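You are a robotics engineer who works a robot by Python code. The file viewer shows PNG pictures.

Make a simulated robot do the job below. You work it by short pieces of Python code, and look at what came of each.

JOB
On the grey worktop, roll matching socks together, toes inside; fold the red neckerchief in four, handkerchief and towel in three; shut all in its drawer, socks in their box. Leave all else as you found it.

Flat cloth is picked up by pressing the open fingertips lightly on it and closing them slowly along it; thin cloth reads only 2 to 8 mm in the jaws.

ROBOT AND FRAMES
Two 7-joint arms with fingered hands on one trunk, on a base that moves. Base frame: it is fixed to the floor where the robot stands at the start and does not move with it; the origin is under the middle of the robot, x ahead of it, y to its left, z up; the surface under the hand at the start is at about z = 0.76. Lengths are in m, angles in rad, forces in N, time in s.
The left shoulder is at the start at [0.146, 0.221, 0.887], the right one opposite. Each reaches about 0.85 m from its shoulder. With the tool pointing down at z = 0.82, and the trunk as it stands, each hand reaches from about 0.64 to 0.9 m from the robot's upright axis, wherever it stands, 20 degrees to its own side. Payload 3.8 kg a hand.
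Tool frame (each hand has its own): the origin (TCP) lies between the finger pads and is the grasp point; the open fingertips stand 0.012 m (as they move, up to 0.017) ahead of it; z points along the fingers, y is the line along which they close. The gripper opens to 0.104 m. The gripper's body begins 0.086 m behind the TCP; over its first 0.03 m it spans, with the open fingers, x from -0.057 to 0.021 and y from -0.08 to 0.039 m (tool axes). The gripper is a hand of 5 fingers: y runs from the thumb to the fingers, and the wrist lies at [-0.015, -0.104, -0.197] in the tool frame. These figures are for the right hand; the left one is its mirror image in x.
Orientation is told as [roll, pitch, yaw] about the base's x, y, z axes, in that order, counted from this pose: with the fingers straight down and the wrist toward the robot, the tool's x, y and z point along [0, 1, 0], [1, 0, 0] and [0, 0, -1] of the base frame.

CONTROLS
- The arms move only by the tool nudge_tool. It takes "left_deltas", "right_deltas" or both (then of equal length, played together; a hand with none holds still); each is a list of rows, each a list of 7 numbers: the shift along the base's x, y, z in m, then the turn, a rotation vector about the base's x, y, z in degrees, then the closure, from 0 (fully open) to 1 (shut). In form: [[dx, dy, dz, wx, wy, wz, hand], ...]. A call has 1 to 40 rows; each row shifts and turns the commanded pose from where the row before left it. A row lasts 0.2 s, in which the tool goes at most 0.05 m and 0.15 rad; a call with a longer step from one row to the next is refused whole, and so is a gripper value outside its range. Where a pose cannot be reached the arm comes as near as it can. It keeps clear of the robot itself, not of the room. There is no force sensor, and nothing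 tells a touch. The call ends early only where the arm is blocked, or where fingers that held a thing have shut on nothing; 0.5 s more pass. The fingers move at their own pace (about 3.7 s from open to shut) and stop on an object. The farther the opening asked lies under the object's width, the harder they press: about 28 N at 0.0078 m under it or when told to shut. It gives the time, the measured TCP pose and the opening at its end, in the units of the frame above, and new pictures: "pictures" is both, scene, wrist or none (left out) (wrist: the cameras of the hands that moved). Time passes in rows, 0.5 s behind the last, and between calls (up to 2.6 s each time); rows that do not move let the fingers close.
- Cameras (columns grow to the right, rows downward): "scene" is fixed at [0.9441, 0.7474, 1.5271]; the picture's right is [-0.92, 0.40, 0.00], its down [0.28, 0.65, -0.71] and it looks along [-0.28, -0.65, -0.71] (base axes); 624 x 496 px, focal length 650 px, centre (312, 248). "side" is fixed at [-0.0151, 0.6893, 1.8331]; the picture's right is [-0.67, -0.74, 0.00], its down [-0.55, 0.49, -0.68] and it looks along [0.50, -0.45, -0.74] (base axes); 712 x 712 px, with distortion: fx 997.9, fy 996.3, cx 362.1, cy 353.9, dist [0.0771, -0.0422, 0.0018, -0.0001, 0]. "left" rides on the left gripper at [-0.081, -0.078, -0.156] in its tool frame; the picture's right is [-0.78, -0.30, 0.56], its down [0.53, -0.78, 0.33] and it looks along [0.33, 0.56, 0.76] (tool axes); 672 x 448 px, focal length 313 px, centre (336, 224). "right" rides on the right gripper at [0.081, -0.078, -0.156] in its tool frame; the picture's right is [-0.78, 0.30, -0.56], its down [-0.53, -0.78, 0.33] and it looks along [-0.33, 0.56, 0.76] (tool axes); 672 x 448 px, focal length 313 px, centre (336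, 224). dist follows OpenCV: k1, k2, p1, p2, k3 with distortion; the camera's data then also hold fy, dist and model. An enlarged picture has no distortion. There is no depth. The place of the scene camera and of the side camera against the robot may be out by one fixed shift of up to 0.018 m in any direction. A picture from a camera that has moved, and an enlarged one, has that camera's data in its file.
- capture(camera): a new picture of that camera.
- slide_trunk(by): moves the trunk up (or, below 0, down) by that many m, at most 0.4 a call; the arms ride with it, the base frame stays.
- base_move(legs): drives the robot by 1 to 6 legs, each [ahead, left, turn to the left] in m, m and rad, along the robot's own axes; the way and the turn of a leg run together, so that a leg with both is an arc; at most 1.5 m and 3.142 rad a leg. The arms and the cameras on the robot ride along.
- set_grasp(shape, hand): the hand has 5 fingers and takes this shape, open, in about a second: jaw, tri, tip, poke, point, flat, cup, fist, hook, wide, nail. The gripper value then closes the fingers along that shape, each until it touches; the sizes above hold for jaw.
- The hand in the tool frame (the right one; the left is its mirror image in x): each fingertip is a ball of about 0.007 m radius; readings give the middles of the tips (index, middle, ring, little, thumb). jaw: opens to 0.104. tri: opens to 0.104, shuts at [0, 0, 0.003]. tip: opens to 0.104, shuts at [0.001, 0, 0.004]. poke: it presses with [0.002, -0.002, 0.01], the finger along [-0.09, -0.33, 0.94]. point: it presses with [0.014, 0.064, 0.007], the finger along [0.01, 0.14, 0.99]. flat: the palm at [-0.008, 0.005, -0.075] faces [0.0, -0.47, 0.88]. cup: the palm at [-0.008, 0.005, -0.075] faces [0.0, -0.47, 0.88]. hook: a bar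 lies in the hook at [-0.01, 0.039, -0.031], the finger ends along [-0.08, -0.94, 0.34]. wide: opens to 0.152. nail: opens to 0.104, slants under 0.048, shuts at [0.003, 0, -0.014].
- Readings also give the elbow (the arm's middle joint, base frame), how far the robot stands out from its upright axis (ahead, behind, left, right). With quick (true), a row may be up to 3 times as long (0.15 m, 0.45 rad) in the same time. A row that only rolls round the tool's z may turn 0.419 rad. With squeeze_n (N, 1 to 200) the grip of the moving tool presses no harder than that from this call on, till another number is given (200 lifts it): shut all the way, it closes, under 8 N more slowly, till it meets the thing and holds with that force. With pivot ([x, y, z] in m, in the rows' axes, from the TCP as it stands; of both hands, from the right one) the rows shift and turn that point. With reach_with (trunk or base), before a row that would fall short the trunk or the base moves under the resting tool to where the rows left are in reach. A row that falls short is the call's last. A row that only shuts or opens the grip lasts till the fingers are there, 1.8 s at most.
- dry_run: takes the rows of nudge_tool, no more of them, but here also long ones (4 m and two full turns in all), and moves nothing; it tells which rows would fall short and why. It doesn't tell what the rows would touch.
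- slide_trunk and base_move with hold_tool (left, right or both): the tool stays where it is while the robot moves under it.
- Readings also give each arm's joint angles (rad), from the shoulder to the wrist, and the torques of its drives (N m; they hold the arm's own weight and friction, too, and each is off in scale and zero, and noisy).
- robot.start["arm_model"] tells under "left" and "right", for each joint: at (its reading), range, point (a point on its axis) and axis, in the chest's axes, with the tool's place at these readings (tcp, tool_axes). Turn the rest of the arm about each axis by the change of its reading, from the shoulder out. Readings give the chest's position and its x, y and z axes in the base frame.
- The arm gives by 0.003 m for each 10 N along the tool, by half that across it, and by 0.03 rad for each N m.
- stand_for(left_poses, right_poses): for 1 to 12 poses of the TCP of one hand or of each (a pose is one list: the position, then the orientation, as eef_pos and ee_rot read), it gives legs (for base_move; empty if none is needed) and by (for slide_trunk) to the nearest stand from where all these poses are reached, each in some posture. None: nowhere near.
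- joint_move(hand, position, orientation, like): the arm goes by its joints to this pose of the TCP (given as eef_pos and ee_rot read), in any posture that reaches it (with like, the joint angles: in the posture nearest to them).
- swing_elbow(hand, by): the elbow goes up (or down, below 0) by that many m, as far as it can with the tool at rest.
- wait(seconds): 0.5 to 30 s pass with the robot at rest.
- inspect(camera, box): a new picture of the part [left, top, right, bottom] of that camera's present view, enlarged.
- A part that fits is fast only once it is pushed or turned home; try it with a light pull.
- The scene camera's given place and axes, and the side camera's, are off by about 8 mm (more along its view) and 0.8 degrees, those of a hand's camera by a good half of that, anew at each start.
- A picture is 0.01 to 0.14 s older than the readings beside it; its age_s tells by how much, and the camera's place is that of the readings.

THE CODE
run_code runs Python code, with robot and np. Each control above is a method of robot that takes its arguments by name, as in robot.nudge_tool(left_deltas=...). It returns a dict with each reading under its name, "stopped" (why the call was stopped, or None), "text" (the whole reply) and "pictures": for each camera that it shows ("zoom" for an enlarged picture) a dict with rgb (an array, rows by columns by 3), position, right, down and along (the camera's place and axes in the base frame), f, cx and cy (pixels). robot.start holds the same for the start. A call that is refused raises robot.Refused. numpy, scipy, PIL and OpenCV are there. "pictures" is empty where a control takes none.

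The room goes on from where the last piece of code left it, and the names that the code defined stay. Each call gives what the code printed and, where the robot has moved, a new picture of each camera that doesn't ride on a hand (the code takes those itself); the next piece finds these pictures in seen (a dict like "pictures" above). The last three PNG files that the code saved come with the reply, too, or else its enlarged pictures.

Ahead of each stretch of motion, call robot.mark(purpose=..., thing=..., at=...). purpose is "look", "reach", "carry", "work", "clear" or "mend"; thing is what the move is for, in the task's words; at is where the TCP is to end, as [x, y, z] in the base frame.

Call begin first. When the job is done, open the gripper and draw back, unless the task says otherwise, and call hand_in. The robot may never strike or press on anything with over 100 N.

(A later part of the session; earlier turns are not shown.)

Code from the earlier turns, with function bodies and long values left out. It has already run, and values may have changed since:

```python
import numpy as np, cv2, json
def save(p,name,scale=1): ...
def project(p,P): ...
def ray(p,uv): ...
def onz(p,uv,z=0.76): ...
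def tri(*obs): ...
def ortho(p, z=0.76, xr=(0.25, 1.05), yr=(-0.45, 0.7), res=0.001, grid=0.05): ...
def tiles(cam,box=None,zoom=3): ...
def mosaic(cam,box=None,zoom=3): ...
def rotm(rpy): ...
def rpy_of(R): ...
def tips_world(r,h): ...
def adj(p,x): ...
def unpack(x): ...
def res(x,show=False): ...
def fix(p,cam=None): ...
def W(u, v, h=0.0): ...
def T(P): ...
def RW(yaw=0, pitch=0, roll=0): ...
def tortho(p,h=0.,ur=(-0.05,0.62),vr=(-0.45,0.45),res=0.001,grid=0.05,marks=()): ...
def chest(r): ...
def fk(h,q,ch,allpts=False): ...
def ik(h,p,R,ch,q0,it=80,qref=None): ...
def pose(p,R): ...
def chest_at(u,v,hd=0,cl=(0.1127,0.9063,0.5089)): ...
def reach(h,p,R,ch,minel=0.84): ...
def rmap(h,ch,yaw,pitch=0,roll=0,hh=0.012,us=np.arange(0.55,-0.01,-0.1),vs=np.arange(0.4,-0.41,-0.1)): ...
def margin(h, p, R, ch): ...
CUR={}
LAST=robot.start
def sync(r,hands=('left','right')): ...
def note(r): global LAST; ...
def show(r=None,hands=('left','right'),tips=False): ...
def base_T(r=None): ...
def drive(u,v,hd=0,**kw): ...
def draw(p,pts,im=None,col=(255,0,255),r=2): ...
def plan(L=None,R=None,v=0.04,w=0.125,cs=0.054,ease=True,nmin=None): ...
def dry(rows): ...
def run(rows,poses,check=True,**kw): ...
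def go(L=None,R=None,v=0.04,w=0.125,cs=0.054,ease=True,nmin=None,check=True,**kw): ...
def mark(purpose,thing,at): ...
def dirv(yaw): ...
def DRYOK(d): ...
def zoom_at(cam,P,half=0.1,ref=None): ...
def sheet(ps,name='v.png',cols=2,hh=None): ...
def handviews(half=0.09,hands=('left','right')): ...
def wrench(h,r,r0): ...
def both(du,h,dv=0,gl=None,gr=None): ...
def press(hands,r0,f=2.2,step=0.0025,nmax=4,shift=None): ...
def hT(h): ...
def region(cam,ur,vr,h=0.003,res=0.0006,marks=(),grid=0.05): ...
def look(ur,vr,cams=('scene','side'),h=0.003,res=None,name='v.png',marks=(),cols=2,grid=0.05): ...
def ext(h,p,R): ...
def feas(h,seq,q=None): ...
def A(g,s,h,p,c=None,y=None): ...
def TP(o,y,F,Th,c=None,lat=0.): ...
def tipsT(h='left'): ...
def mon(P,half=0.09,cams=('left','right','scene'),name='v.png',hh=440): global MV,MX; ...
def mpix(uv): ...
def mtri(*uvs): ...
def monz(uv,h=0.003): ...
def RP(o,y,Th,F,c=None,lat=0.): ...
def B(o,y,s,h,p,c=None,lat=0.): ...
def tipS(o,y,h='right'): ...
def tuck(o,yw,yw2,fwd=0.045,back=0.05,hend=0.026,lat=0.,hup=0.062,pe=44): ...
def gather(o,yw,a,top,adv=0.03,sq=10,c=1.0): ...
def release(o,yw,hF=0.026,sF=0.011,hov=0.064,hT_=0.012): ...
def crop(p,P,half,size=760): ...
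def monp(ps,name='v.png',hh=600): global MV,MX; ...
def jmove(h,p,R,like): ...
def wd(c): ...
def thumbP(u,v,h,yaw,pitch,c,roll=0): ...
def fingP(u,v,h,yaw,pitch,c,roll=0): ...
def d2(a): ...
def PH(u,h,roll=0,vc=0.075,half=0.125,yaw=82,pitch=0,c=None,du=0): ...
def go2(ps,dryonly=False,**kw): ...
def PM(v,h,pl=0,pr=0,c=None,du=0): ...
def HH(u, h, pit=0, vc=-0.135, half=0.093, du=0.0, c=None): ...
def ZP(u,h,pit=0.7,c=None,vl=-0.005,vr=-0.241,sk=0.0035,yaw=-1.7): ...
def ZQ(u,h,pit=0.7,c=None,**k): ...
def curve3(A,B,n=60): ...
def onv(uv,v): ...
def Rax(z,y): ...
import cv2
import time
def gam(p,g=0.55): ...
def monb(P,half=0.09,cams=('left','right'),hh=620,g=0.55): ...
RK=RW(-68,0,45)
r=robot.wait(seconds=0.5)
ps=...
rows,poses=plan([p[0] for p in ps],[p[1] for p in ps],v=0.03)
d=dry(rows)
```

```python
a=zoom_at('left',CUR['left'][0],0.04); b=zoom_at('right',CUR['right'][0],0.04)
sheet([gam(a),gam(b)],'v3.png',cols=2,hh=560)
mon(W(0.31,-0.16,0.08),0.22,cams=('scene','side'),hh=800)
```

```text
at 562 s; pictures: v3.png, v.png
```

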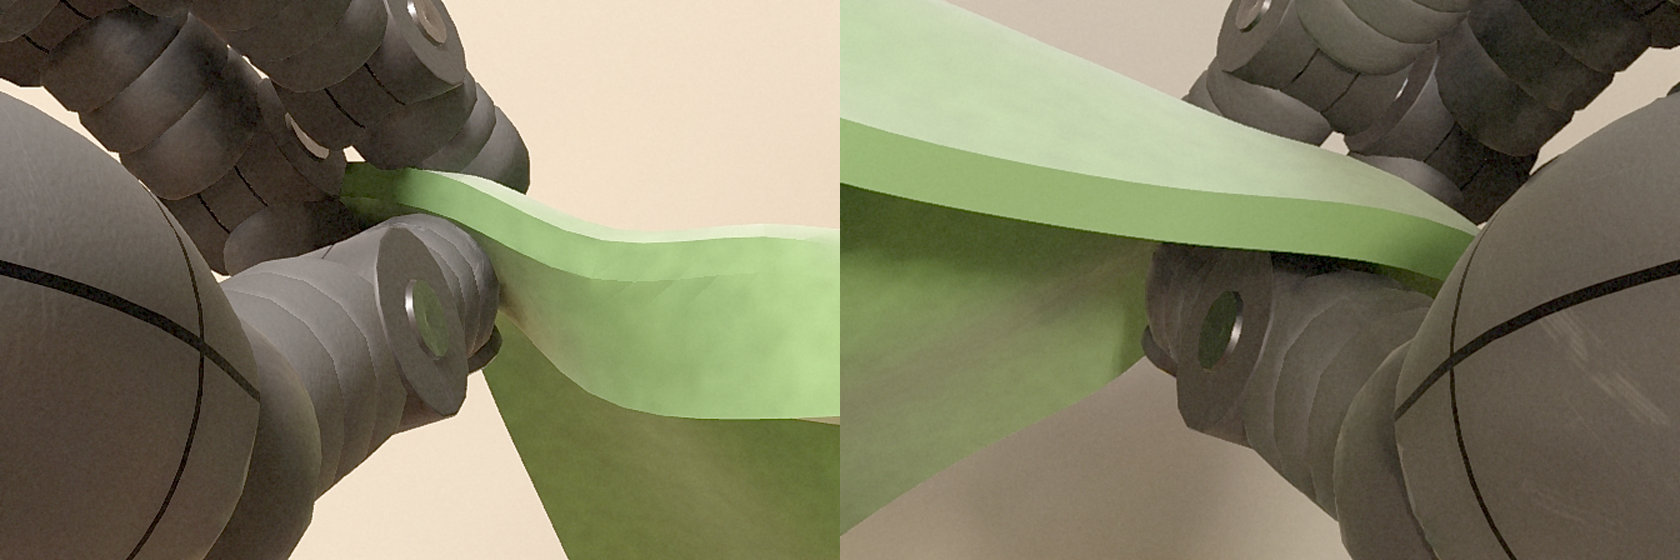

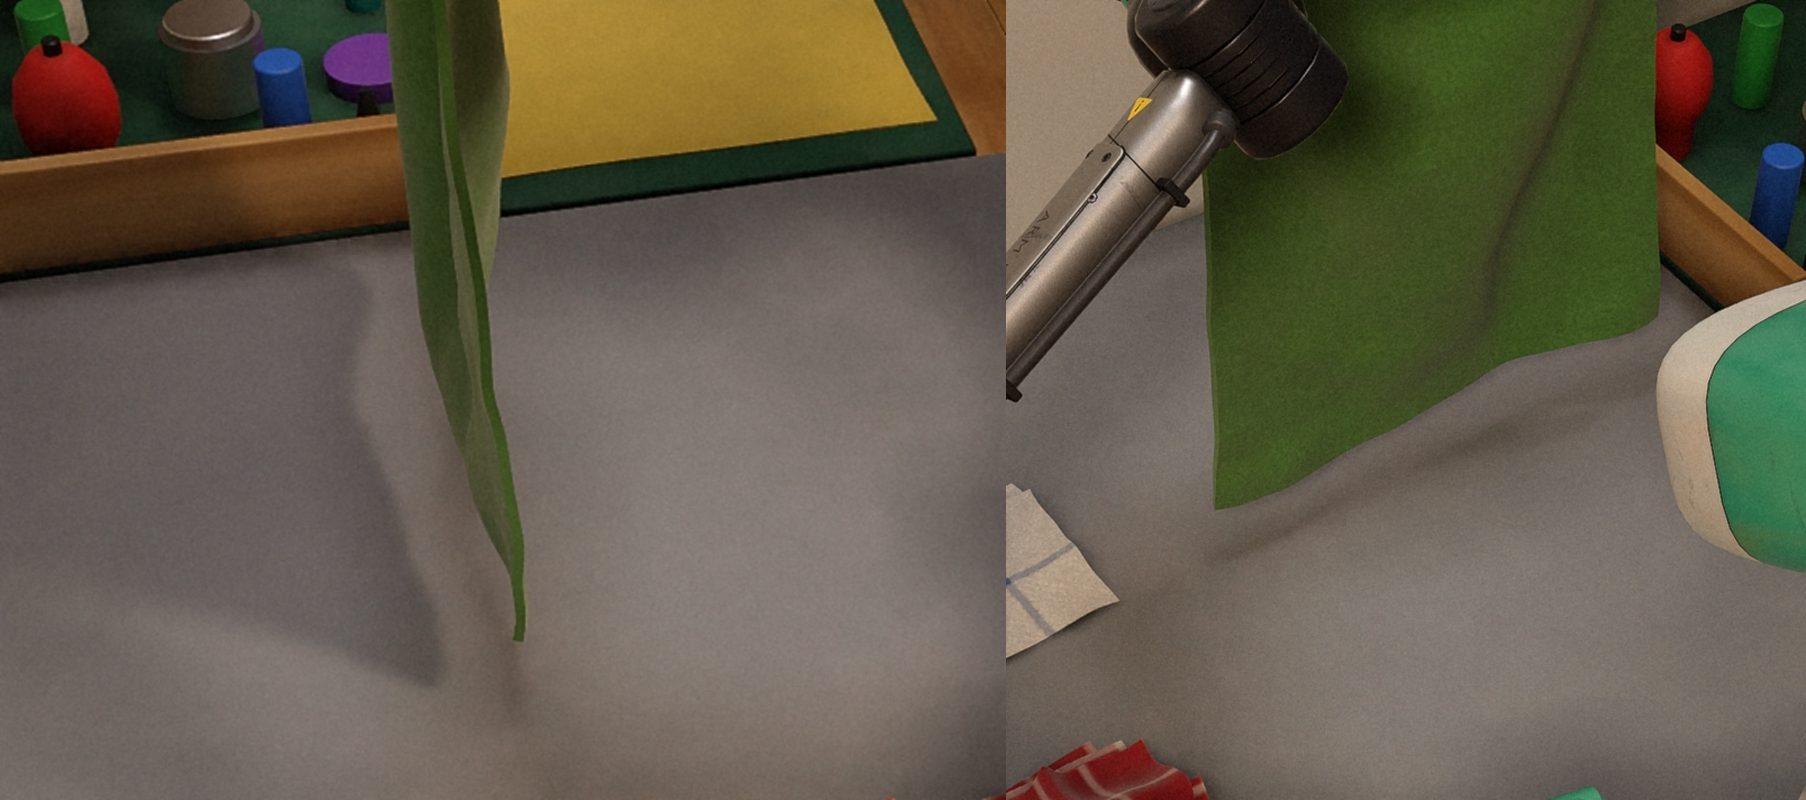

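```python
print('b',mtri((519,640),(1216,509)))
curve3([(1658,315)],[(505,60),(500,170),(490,280),(440,330)],80)
def simz(path,Lb=0.025,L=0.385,N=39,mu=0.3,mucc=0.6,th=0.004,dt=1/600,sub=None):
    # 2-D chain, XPBD small steps; path: list of (t,u,h); node 0 is the grip
    ds=L/(N-1); x=np.stack([np.full(N,path[0][1]),path[0][2]-ds*np.arange(N)],1); v=np.zeros_like(x)
    g=9.81; kb=Lb**3*g/ds**4; P=np.array(path); out=[]; nt=int(P[-1,0]/dt); k=1
    ii,jj=np.triu_indices(N,3)
    for n in range(nt+1):
        t=n*dt; tg=np.array([np.interp(t,P[:,0],P[:,1]),np.interp(t,P[:,0],P[:,2])])
        c=x[:-2]-2*x[1:-1]+x[2:]; a=np.zeros_like(x); a[:-2]-=kb*c; a[1:-1]+=2*kb*c; a[2:]-=kb*c; a[:,1]-=g
        v=(v+a*dt)*(1-6*dt); x0=x; x=x+v*dt; x[0]=tg
        for it in range(2):
            d=x[1:]-x[:-1]; l=np.linalg.norm(d,axis=1); e=d/l[:,None]; w=np.ones(N); w[0]=0
            ab=np.zeros((3,N-1)); ab[1]=w[:-1]+w[1:]+1e-4; od=-(e[:-1]*e[1:]).sum(1); ab[0,1:]=od; ab[2,:-1]=od
            lam=solve_banded((1,1),ab,l-ds); x[:-1]+=w[:-1,None]*lam[:,None]*e; x[1:]-=lam[:,None]*e
            # layers
            mid=(x[:-1]+x[1:])/2; D=x[:,None]-mid[None]; s=(D*e[None]).sum(2); nn=np.stack([-e[:,1],e[:,0]],1); hgt=(D*nn[None]).sum(2)
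            m=(np.abs(s)<=ds/2*1.05)&(np.abs(hgt)<th)&((np.arange(N-1)[None]-np.arange(N)[:,None])>=3)
            for i,j in zip(*np.nonzero(m)):
                if i==0: continue
                sg=np.sign(((x0[i]-(x0[j]+x0[j+1])/2)@nn[j])); pen=th-sg*hgt[i,j]; rel=((x[i]-x0[i])-(x[j]+x[j+1]-x0[j]-x0[j+1])/2)@e[j]
                cor=sg*pen*nn[j]-np.clip(rel,-mucc*pen,mucc*pen)*e[j]; x[i]+=cor*2/3; x[j]-=cor/3; x[j+1]-=cor/3
            pen=np.maximum(th/2-x[:,1],0); x[:,1]+=pen; x[:,0]-=np.clip(x[:,0]-x0[:,0],-mu*pen,mu*pen)
        v=(x-x0)/dt
        if k<len(P) and t>=P[k,0]-dt/2: out.append(x.copy()); k+=1
    return out
from scipy.linalg import solve_banded
def drawz(outs,name='z.png',u0=-0.05,sc=2000):
    ims=[]
    for out in outs:
        im=np.full((560,600,3),255,np.uint8)
        for u in np.arange(0,0.26,0.05): cv2.line(im,(int((u-u0)*sc),0),(int((u-u0)*sc),560),(220,220,220),1)
        for k,x in enumerate(out):
            col=tuple(int(c) for c in cv2.applyColorMap(np.uint8([[255*k//max(len(out)-1,1)]]),cv2.COLORMAP_JET)[0,0])
            cv2.polylines(im,[np.stack([(x[:,0]-u0)*sc,550-x[:,1]*sc],1).astype(np.int32)],False,col,2,cv2.LINE_AA)
        ims.append(im)
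    save(np.concatenate(ims,1),name)
path=[(0,0.30,0.39),(0.5,0.27,0.37),(1.5,0.21,0.26),(3.0,0.02,0.26),(3.7,0.09,0.25),(4.4,0.15,0.20),(5.2,0.175,0.125),(5.8,0.14,0.10),(6.4,0.09,0.07),(7.2,0.055,0.025),(7.6,0.055,0.025)]
t0=time.time(); outs=[simz(path,Lb=lb) for lb in (0.015,0.022,0.03)]; print(time.time()-t0)
for o in outs:
    x=o[-1]; du=np.diff(x[:,0]); tp=np.nonzero(du[1:]*du[:-1]<0)[0]+1; print('turns',tp,x[tp,0].round(3),'end',x[-1].round(3),'hmax',x[5:,1].max().round(3))
drawz([o[2:] for o in outs])
```

```text
b (array([ 0.3237, -0.0453,  0.0451]), [0.0004, 0.0004])
(1658, 315) [ 0.2897 -0.3174  0.0871] 0.0004 30
4.695032835006714
turns [12 23 34] [0.168 0.057 0.168] end [0.127 0.002] hmax 0.014
turns [12 23] [0.167 0.058] end [0.209 0.002] hmax 0.022
turns [ 9 20] [0.136 0.038] end [0.213 0.002] hmax 0.036
at 562 s; pictures: z.png
```

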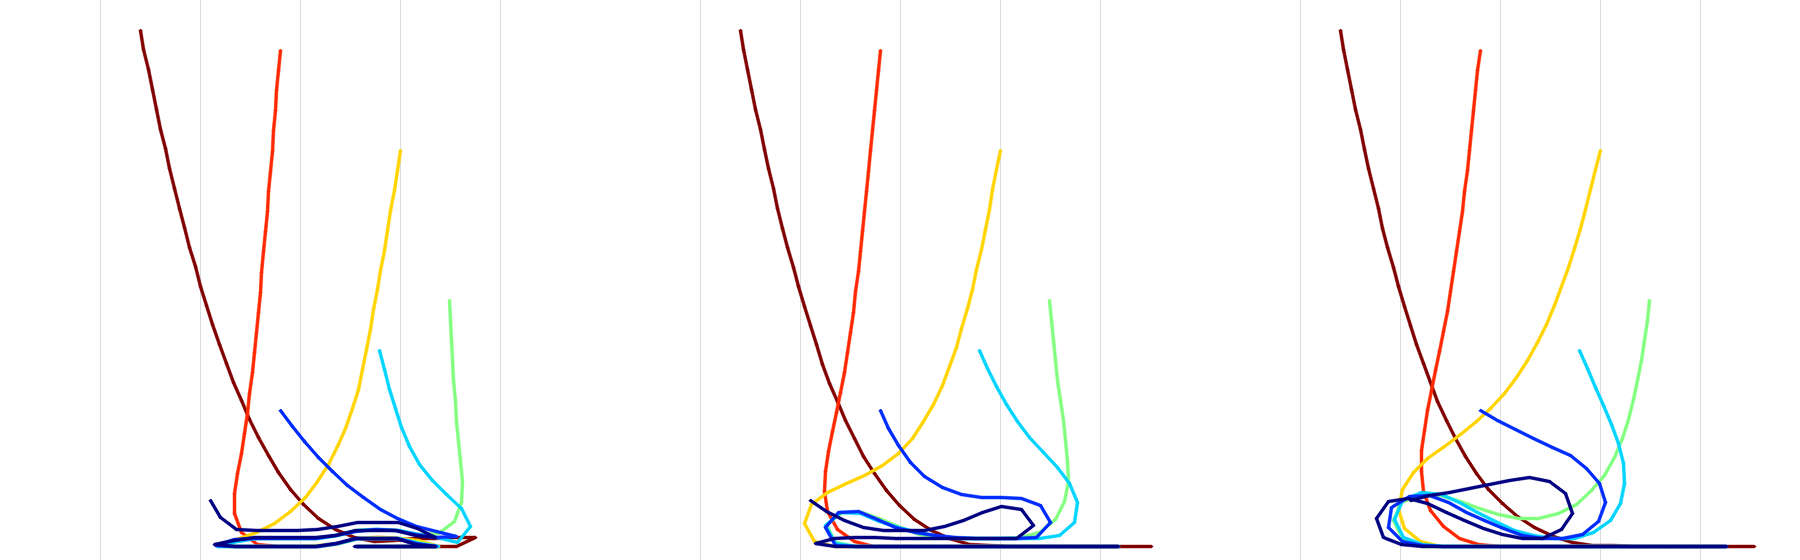

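```python
def TW(u,h,pit,du=0.0,dh=-0.012,vl=-0.033,vr=-0.290,rl=-25,rr=-18,c=1):
    return ((W(u,vl,h),RW(0,pit,rl),c),(W(u+du,vr,h+dh),RW(0,pit,rr),c))
ps=[TW(0.285,0.385,27),TW(0.24,0.325,20),TW(0.195,0.27,12)]
go2(ps,dryonly=True,v=0.03)
rows,poses=plan([p[0] for p in ps],[p[1] for p in ps],v=0.03)
if DRYOK(dry(rows)):
    go2(ps,v=0.03); show()
    mon(W(0.27,-0.16,0.05),0.22,cams=('scene','side'),hh=800)
```

```text
8 True 
t 564.1 stopped None
l T [ 0.1946 -0.032   0.2699] err [-0.2  1.1 -0.1] rot 0.1 w 0.0011 c 1.00 q [ 2.31  1.22 -1.38  2.44  1.33 -1.33  1.58] tq [9.29, -3.23, 5.91, -4.17, -0.65, 0.39, 0.06] elbow [0.   0.37 0.32]
r T [ 0.1951 -0.2898  0.2559] err [ 0.1  0.2 -2.1] rot 0.4 w 0.003 c 1.00 q [ 2.1   0.85 -1.25  2.22  1.08 -1.77  0.97] tq [12.95, -0.72, 6.27, -2.61, -0.99, 0.16, -0.13] elbow [-0.06 -0.54  0.32]
at 564 s; pictures: scene, side, v.png
```

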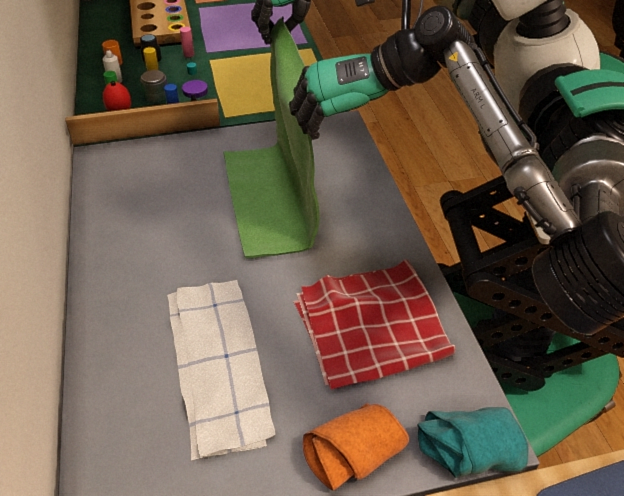

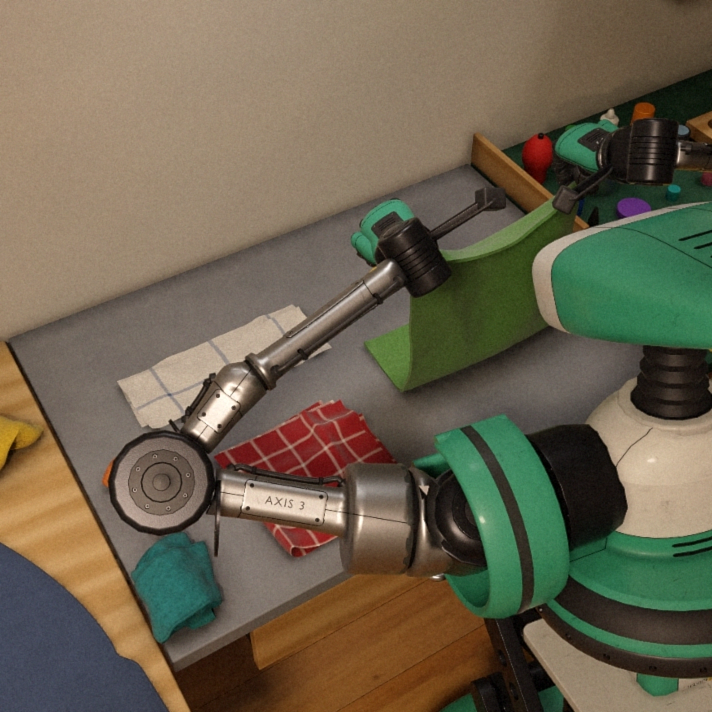

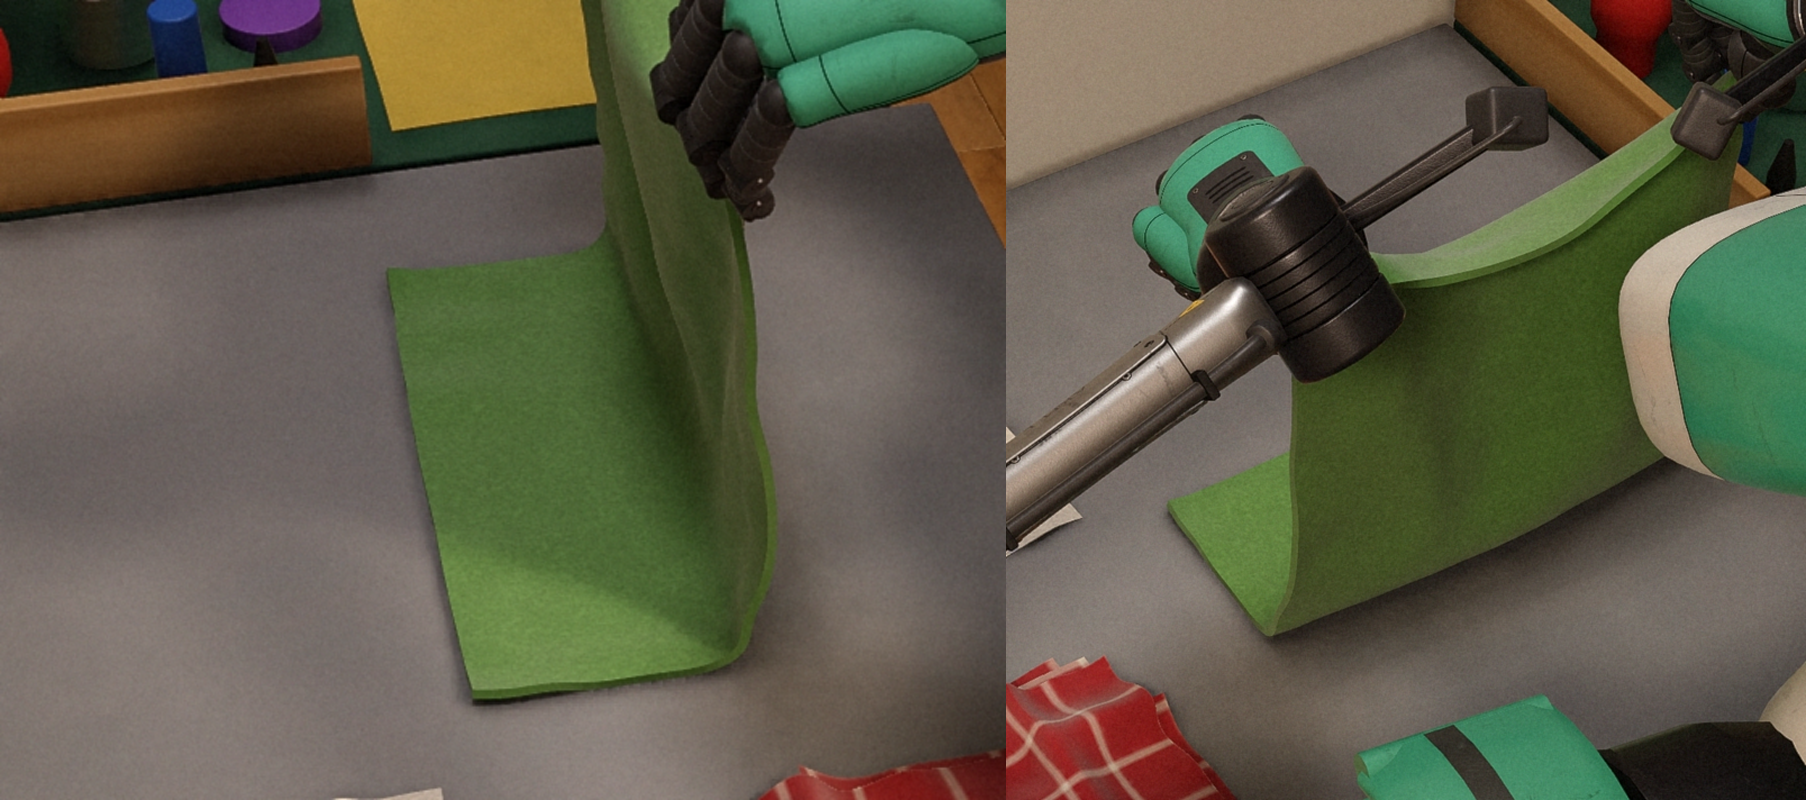

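```python
print('b',mtri((473,693),(1168,502)), monz((473,690),0.005)); print('O',monz((388,269),0.005))
curve3([(600,685),(680,675),(730,660),(748,630),(765,580),(772,520),(765,450),(753,380),(748,300),(742,240)],[(1168,505),(1220,570),(1255,620),(1272,632),(1288,590),(1296,540),(1293,470),(1295,385),(1300,330)],200)
print([monz(p,0.005).round(3) for p in [(480,265),(560,255),(595,245)]])
print([onv(p,-0.315) for p in [(560,255),(595,245),(606,225),(603,170),(597,100),(585,30)]])
```

```text
b (array([ 0.3079, -0.0285,  0.0073]), [0.0001, 0.0001]) [ 0.3074 -0.0323  0.005 ]
O [ 0.3015 -0.3295  0.005 ]
(600, 685) [ 0.2545 -0.0308 -0.0029] 0.0 27
(680, 675) [ 0.221  -0.0273 -0.0013] 0.0001 47
(730, 660) [ 0.2001 -0.0261  0.0049] 0.0008 74
(748, 630) [ 0.1963 -0.0084  0.0373] 0.0 45
(765, 580) [ 0.1855 -0.0236  0.0488] 0.0 95
(772, 520) [0.1986 0.0383 0.1382] 0.0001 1
(765, 450) [ 0.1852 -0.0262  0.1155] 0.0003 136
(753, 380) [ 0.19   -0.027   0.1507] 0.0001 155
(748, 300) [ 0.1919 -0.0274  0.1885] 0.0002 172
(742, 240) [ 0.1938 -0.0294  0.2147] 0.0001 191
[array([ 0.257, -0.322,  0.005]), array([ 0.217, -0.321,  0.005]), array([ 0.199, -0.326,  0.005])]
[array([ 0.218 , -0.315 ,  0.0096]), array([ 0.2003, -0.315 ,  0.0127]), array([ 0.1944, -0.315 ,  0.0236]), array([ 0.1947, -0.315 ,  0.0557]), array([ 0.1961, -0.315 ,  0.0951]), array([ 0.2002, -0.315 ,  0.1332])]
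at 564 s; pictures: none, as the robot has not moved
```

```python
go(R=[(W(0.195,-0.291,0.247),)],v=0.02)
r=drive(-0.511,-0.068,0)
print(base_T(LAST)); show()
mon(W(0.10,-0.16,0.05),0.22,cams=('scene','side'),hh=800)
```

```text
leg [-0.225 -0.02   0.171] base (array([-0.5063, -0.0642]), np.float64(-0.17783187138098236)) None
(array([-0.5063, -0.0642]), np.float64(-0.17783187138098236))
t 567.9 stopped None
l T [-0.043   0.0481  0.27  ] err [0. 0. 0.] rot 0.0 w 0.0011 c 1.00 q [ 2.31  1.22 -1.38  2.44  1.33 -1.33  1.58] tq [9.82, -2.4, 6.19, -3.64, -0.66, 0.34, 0.1] elbow [-0.3   0.42  0.32]
r T [-0.0001 -0.2068  0.2449] err [0. 0. 0.] rot 0.0 w 0.003 c 1.00 q [ 2.08  0.86 -1.26  2.24  1.06 -1.76  0.98] tq [12.62, -0.28, 6.47, -2.28, -1.01, 0.15, -0.11] elbow [-0.21 -0.49  0.31]
at 568 s; pictures: scene, side, v.png
```

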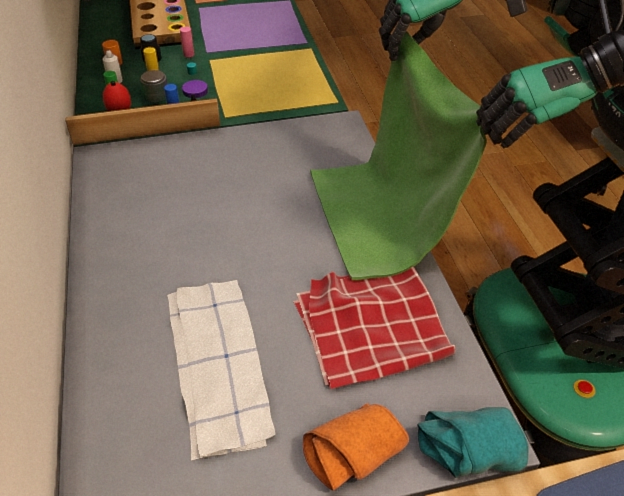

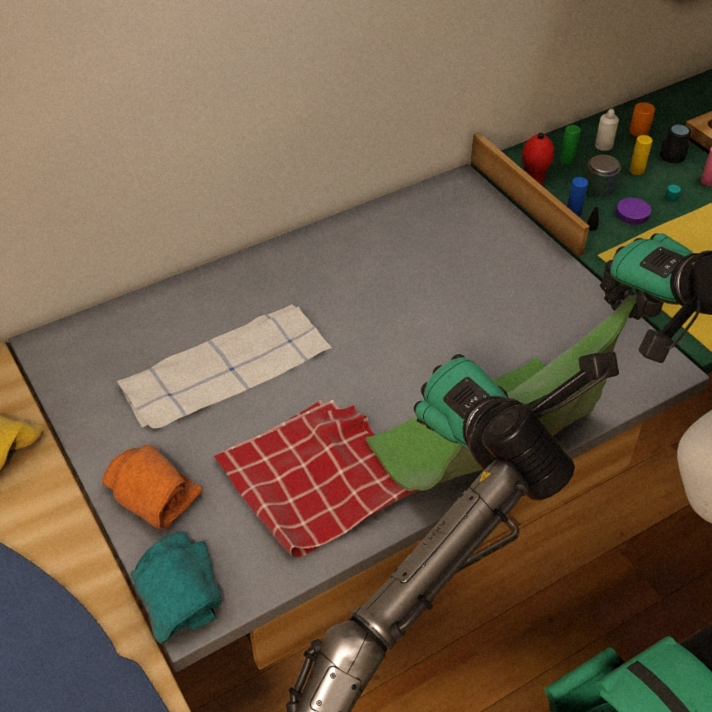

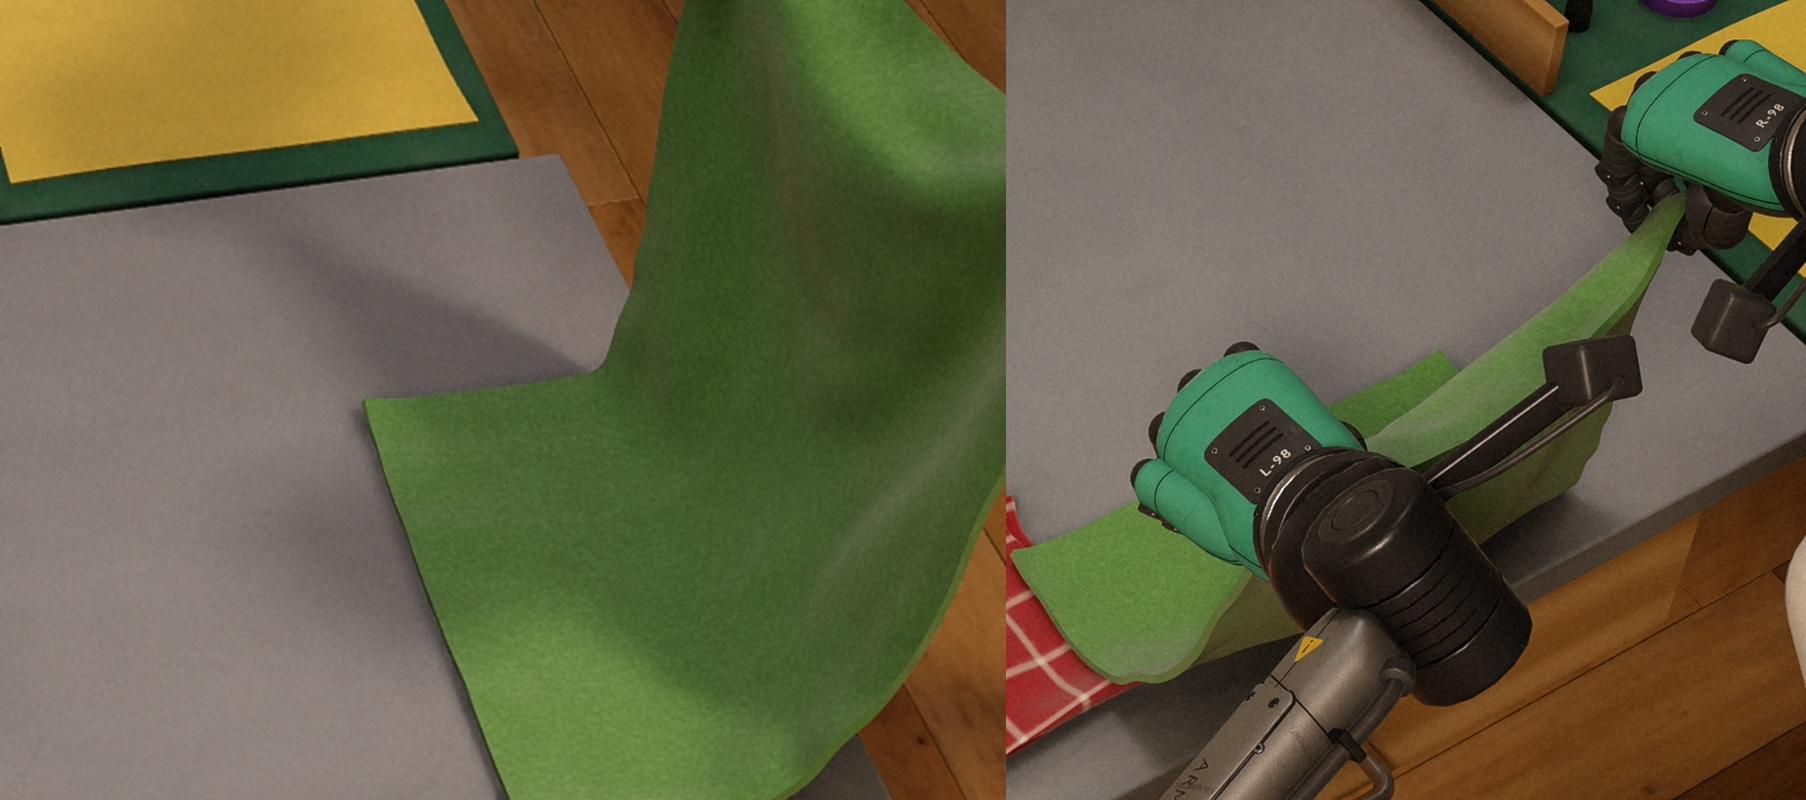

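```python
look((-0.05,0.35),(-0.35,0.30),cams=('scene','side'),h=0.005,name='v3.png')
mon(W(0.12,0.03,0.02),0.14,cams=('scene','side'),hh=800)
```

```text
at 569 s; pictures: v3.png, v.png
```

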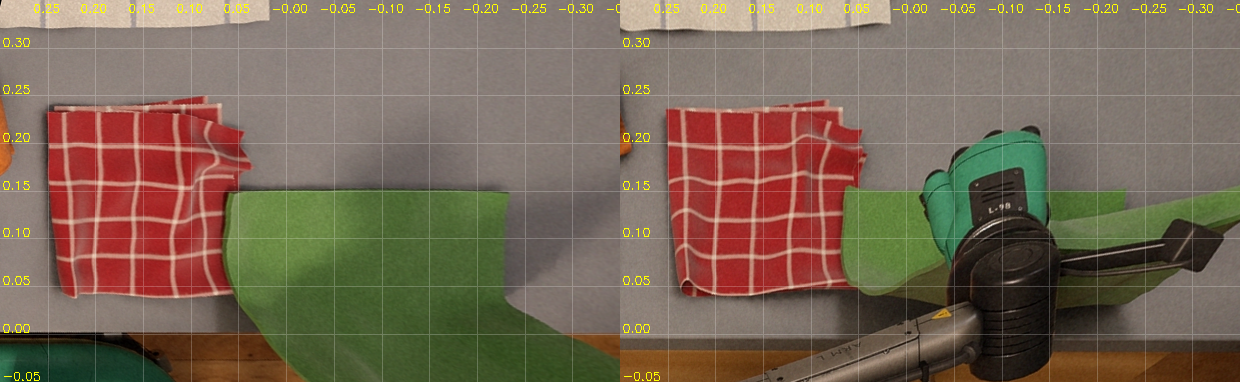

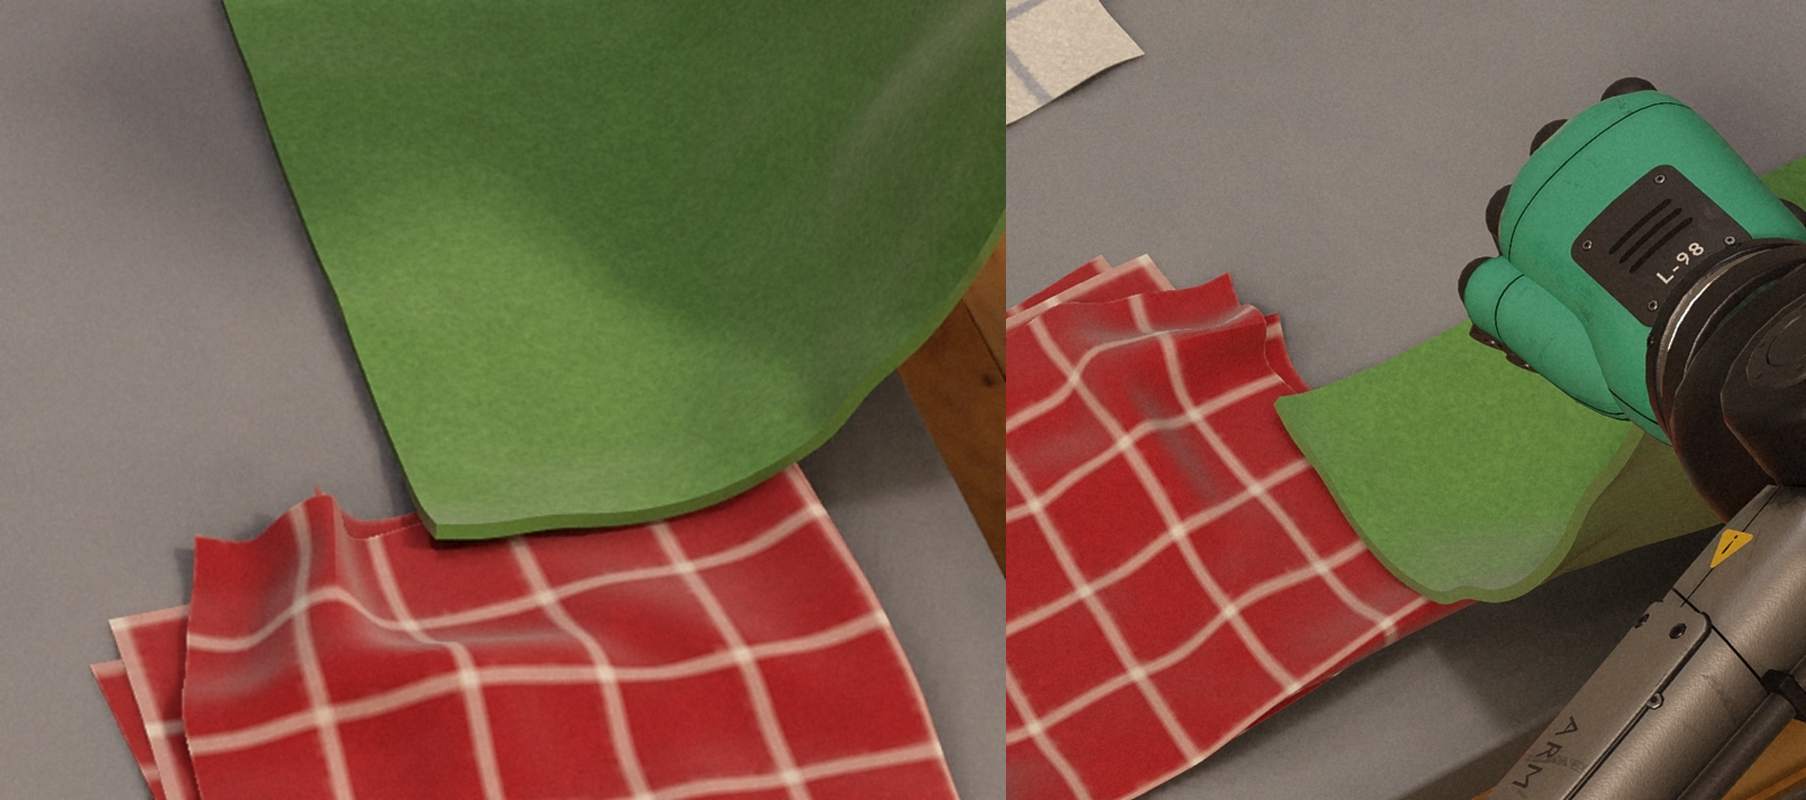

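```python
def TW(u,h,pit,du=0.0,dh=-0.024,dv=0.0,rl=-25,rr=-18,c=1,yaw=0):
    return ((W(u,-0.033+dv,h),RW(yaw,pit,rl),c),(W(u+du,-0.291+dv,h+dh),RW(yaw,pit,rr),c))
ps=[TW(0.055,0.325,14,du=0.008,dv=0.055,yaw=4),TW(0.105,0.35,15,dv=-0.005),TW(0.075,0.315,14,dv=-0.008),TW(0.04,0.272,12,dv=0)]
rows,poses=plan([p[0] for p in ps],[p[1] for p in ps],v=0.03); d=dry(rows)
print(len(rows['left']),DRYOK(d),np.linalg.norm(poses['left'][0]-poses['right'][0],axis=1).round(3))
if DRYOK(d):
    mark('mend','towel',W(0.04,-0.291,0.248))
    go2(ps,v=0.03); show()
    look((-0.05,0.35),(-0.38,0.28),cams=('scene','side'),h=0.005,name='v3.png')
    mon(W(0.10,-0.16,0.05),0.22,cams=('scene','side'),hh=800)
```

```text
11 True [0.26  0.259 0.259 0.259 0.259 0.259 0.259 0.259 0.259 0.259 0.259 0.259]
t 571.7 stopped None
l T [ 0.0393 -0.0328  0.2724] err [-0.7  0.3  0.4] rot 0.2 w 0.0011 c 1.00 q [ 2.23  0.88 -1.44  2.09  1.25 -1.16  1.45] tq [13.59, -1.89, 8.05, -3.39, -0.57, 0.44, 0.02] elbow [-0.22  0.36  0.33]
r T [ 0.039  -0.2907  0.2477] err [-0.9  0.5 -0.3] rot 0.4 w 0.003 c 1.00 q [ 2.07  1.01 -1.28  2.14  1.   -1.72  0.89] tq [12.6, -1.13, 6.76, -1.98, -0.93, 0.16, -0.11] elbow [-0.24 -0.52  0.3 ]
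at 572 s; pictures: scene, side, v3.png, v.png
```

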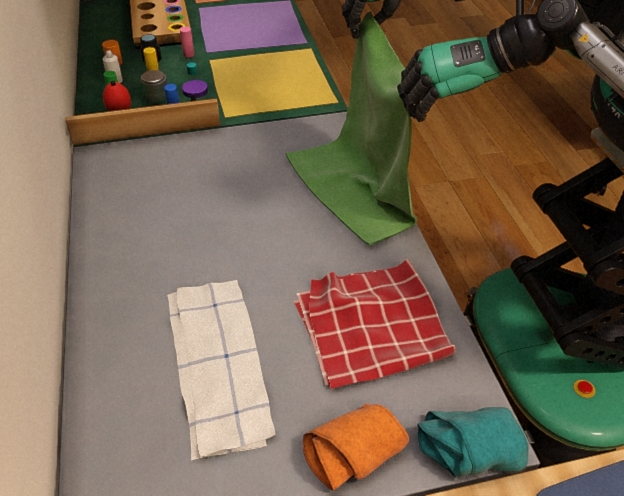

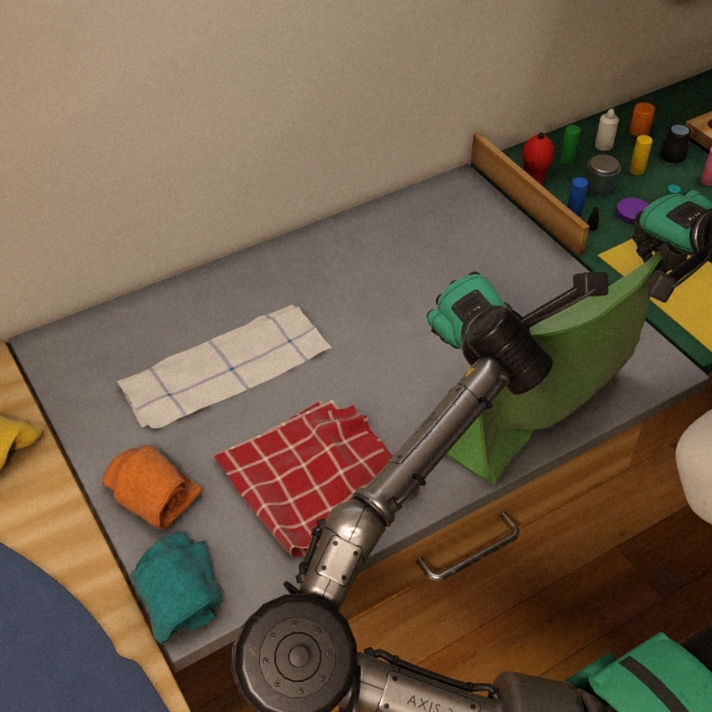

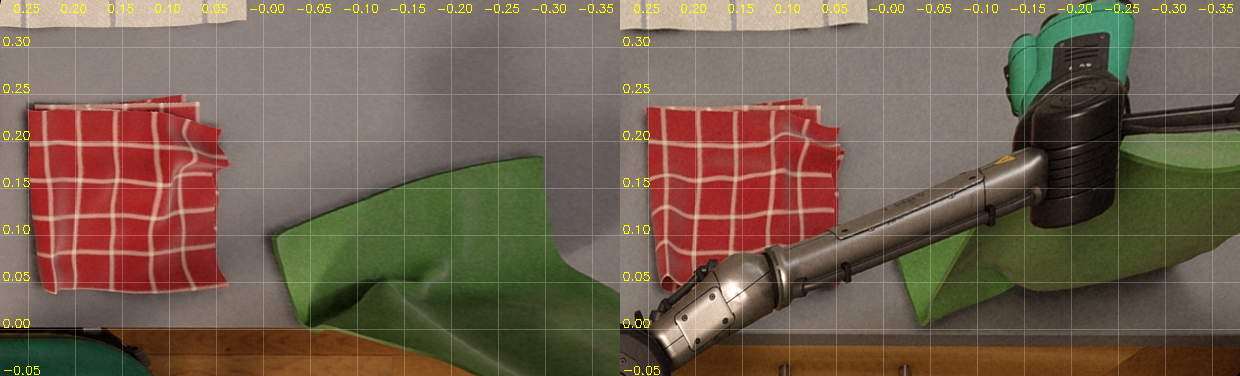

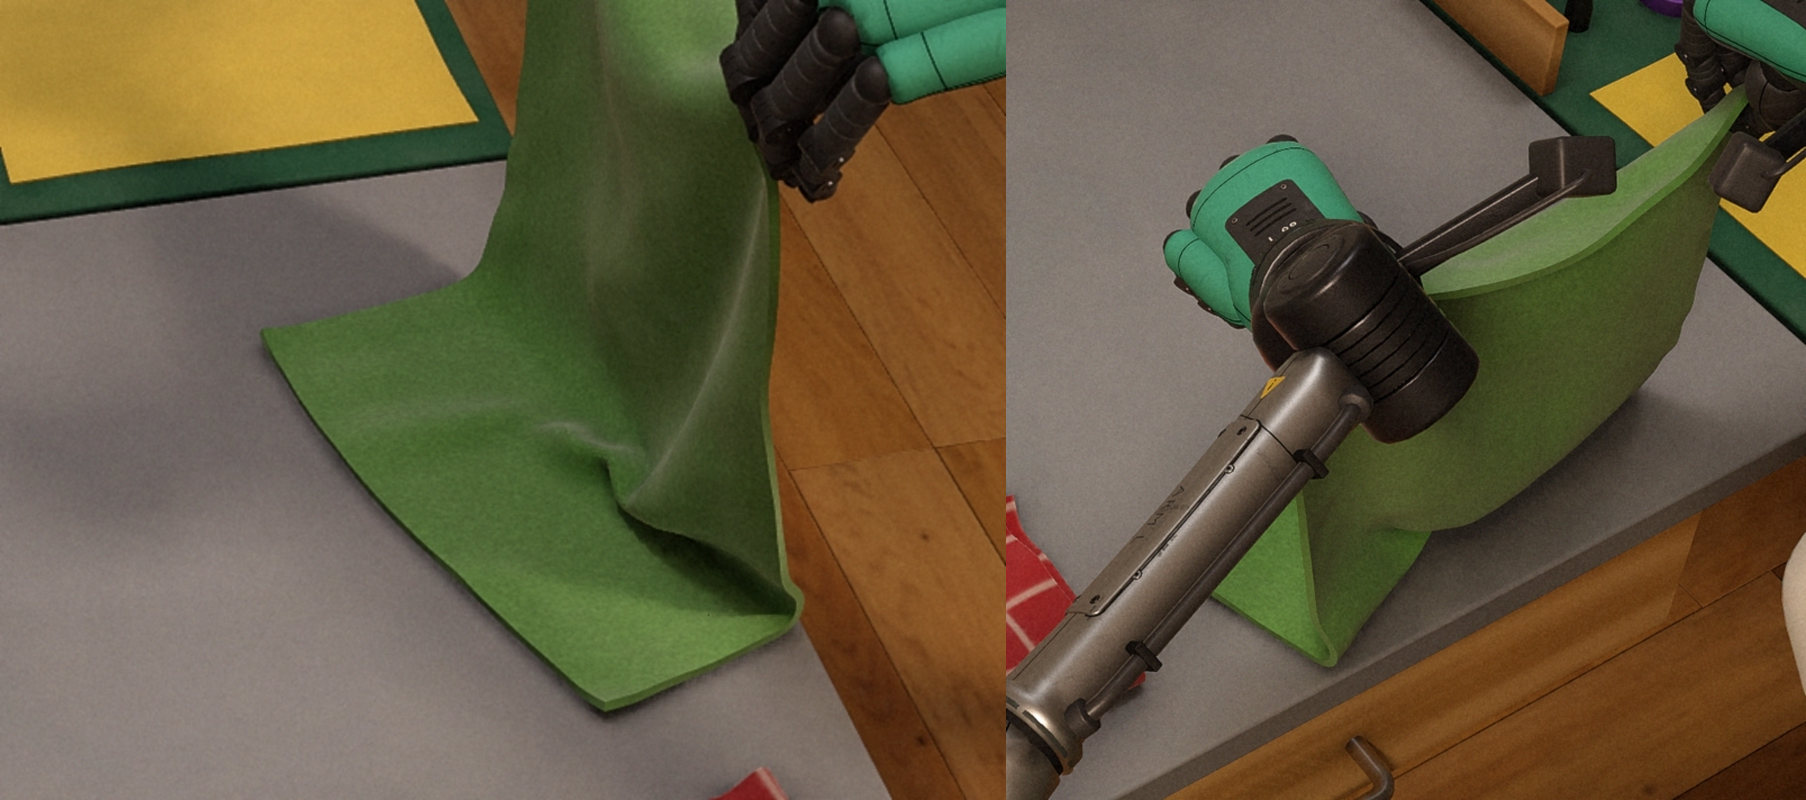

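```python
ps=[TW(0.11,0.36,20),TW(0.17,0.405,28)]
go2(ps,v=0.03); r=robot.wait(seconds=0.8); note(r); show()
mon(W(0.17,-0.16,0.08),0.22,cams=('scene','side'),hh=700)
```

```text
t 576.1 stopped None
l T [ 0.1697 -0.0333  0.4047] err [-0.4 -0.2 -0.3] rot 0.3 w 0.0011 c 1.00 q [ 2.29  0.63 -1.39  1.54  1.18 -1.01  1.13] tq [17.23, -0.94, 8.44, -2.55, -0.53, 0.78, 0.07] elbow [-0.18  0.3   0.37]
r T [ 0.1701 -0.2908  0.3807] err [ 0.1  0.2 -0.3] rot 0.2 w 0.003 c 1.00 q [ 2.19  0.74 -1.28  1.62  0.78 -1.49  0.7 ] tq [16.02, -0.81, 6.92, -1.14, -1.08, 0.58, -0.06] elbow [-0.2  -0.47  0.34]
at 576 s; pictures: scene, side, v.png
```

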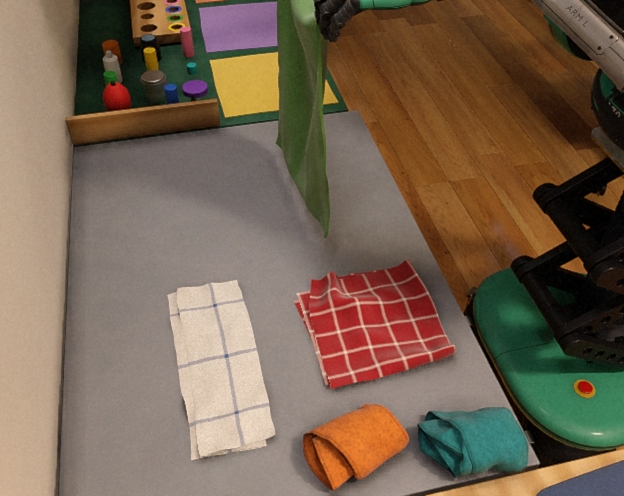

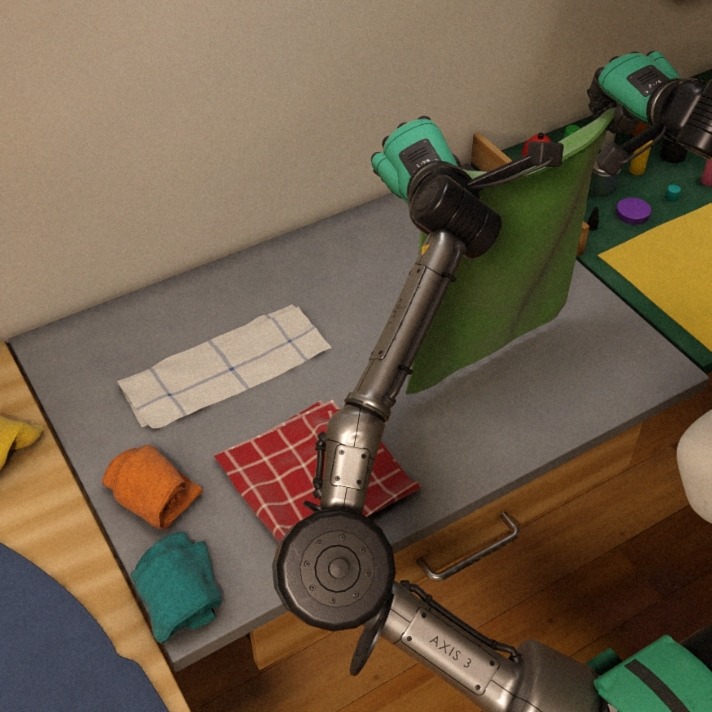

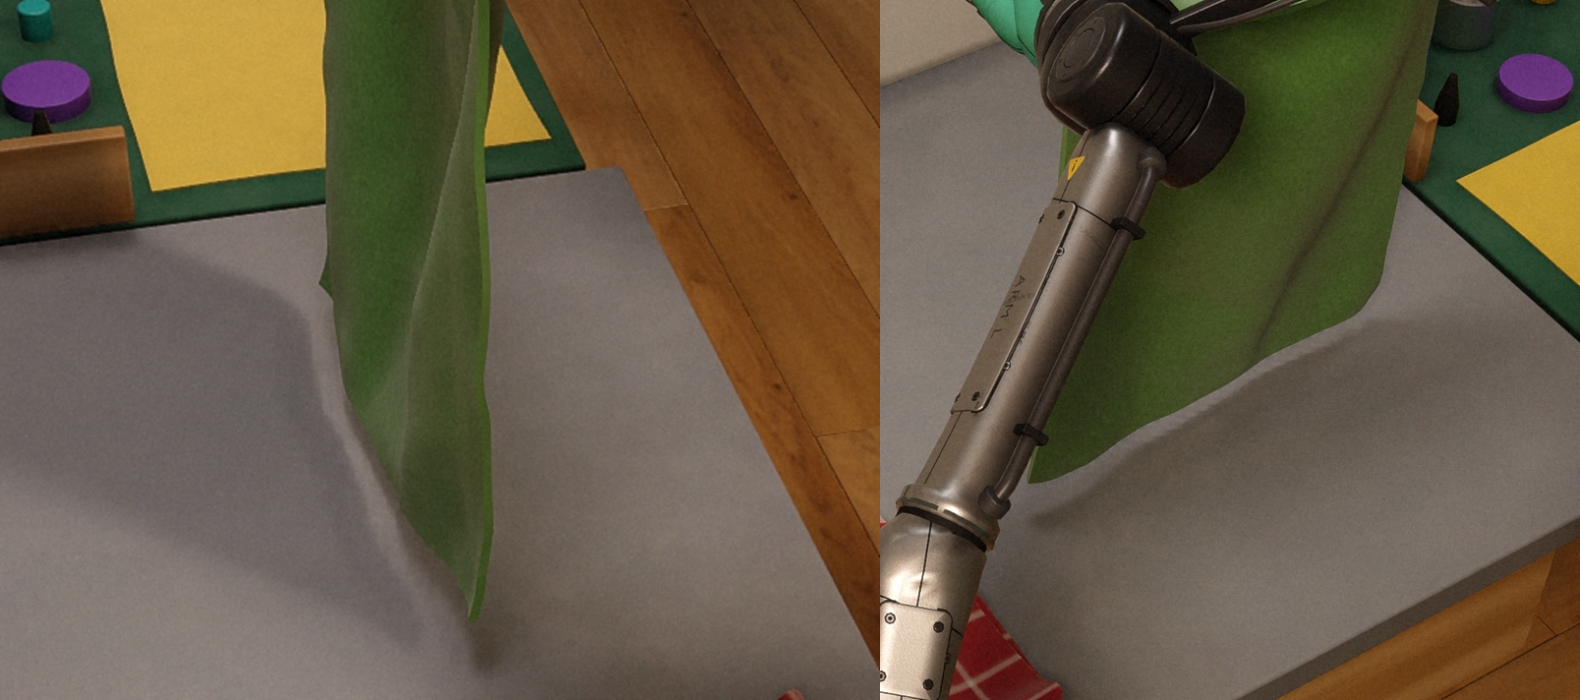

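```python
ps=[TW(0.148,0.378,26),TW(0.10,0.325,20),TW(0.052,0.272,12)]
mark('work','towel',W(0.052,-0.291,0.248))
go2(ps,v=0.03); show()
look((-0.05,0.35),(-0.38,0.28),cams=('scene','side'),h=0.005,name='v3.png')
mon(W(0.10,-0.16,0.05),0.22,cams=('scene','side'),hh=800)
```

```text
t 578.6 stopped None
l T [ 0.0514 -0.0336  0.2714] err [-0.7 -0.5 -0.6] rot 0.2 w 0.0011 c 1.00 q [ 2.21  0.87 -1.45  2.05  1.24 -1.15  1.43] tq [15.03, -1.88, 8.25, -3.33, -0.53, 0.43, 0.03] elbow [-0.21  0.36  0.33]
r T [ 0.0514 -0.2917  0.2472] err [-0.8 -0.6 -0.8] rot 0.2 w 0.003 c 1.00 q [ 2.07  0.99 -1.3   2.1   0.98 -1.7   0.87] tq [12.64, -1.17, 7.06, -1.82, -0.98, 0.2, -0.12] elbow [-0.24 -0.52  0.3 ]
at 579 s; pictures: scene, side, v3.png, v.png
```

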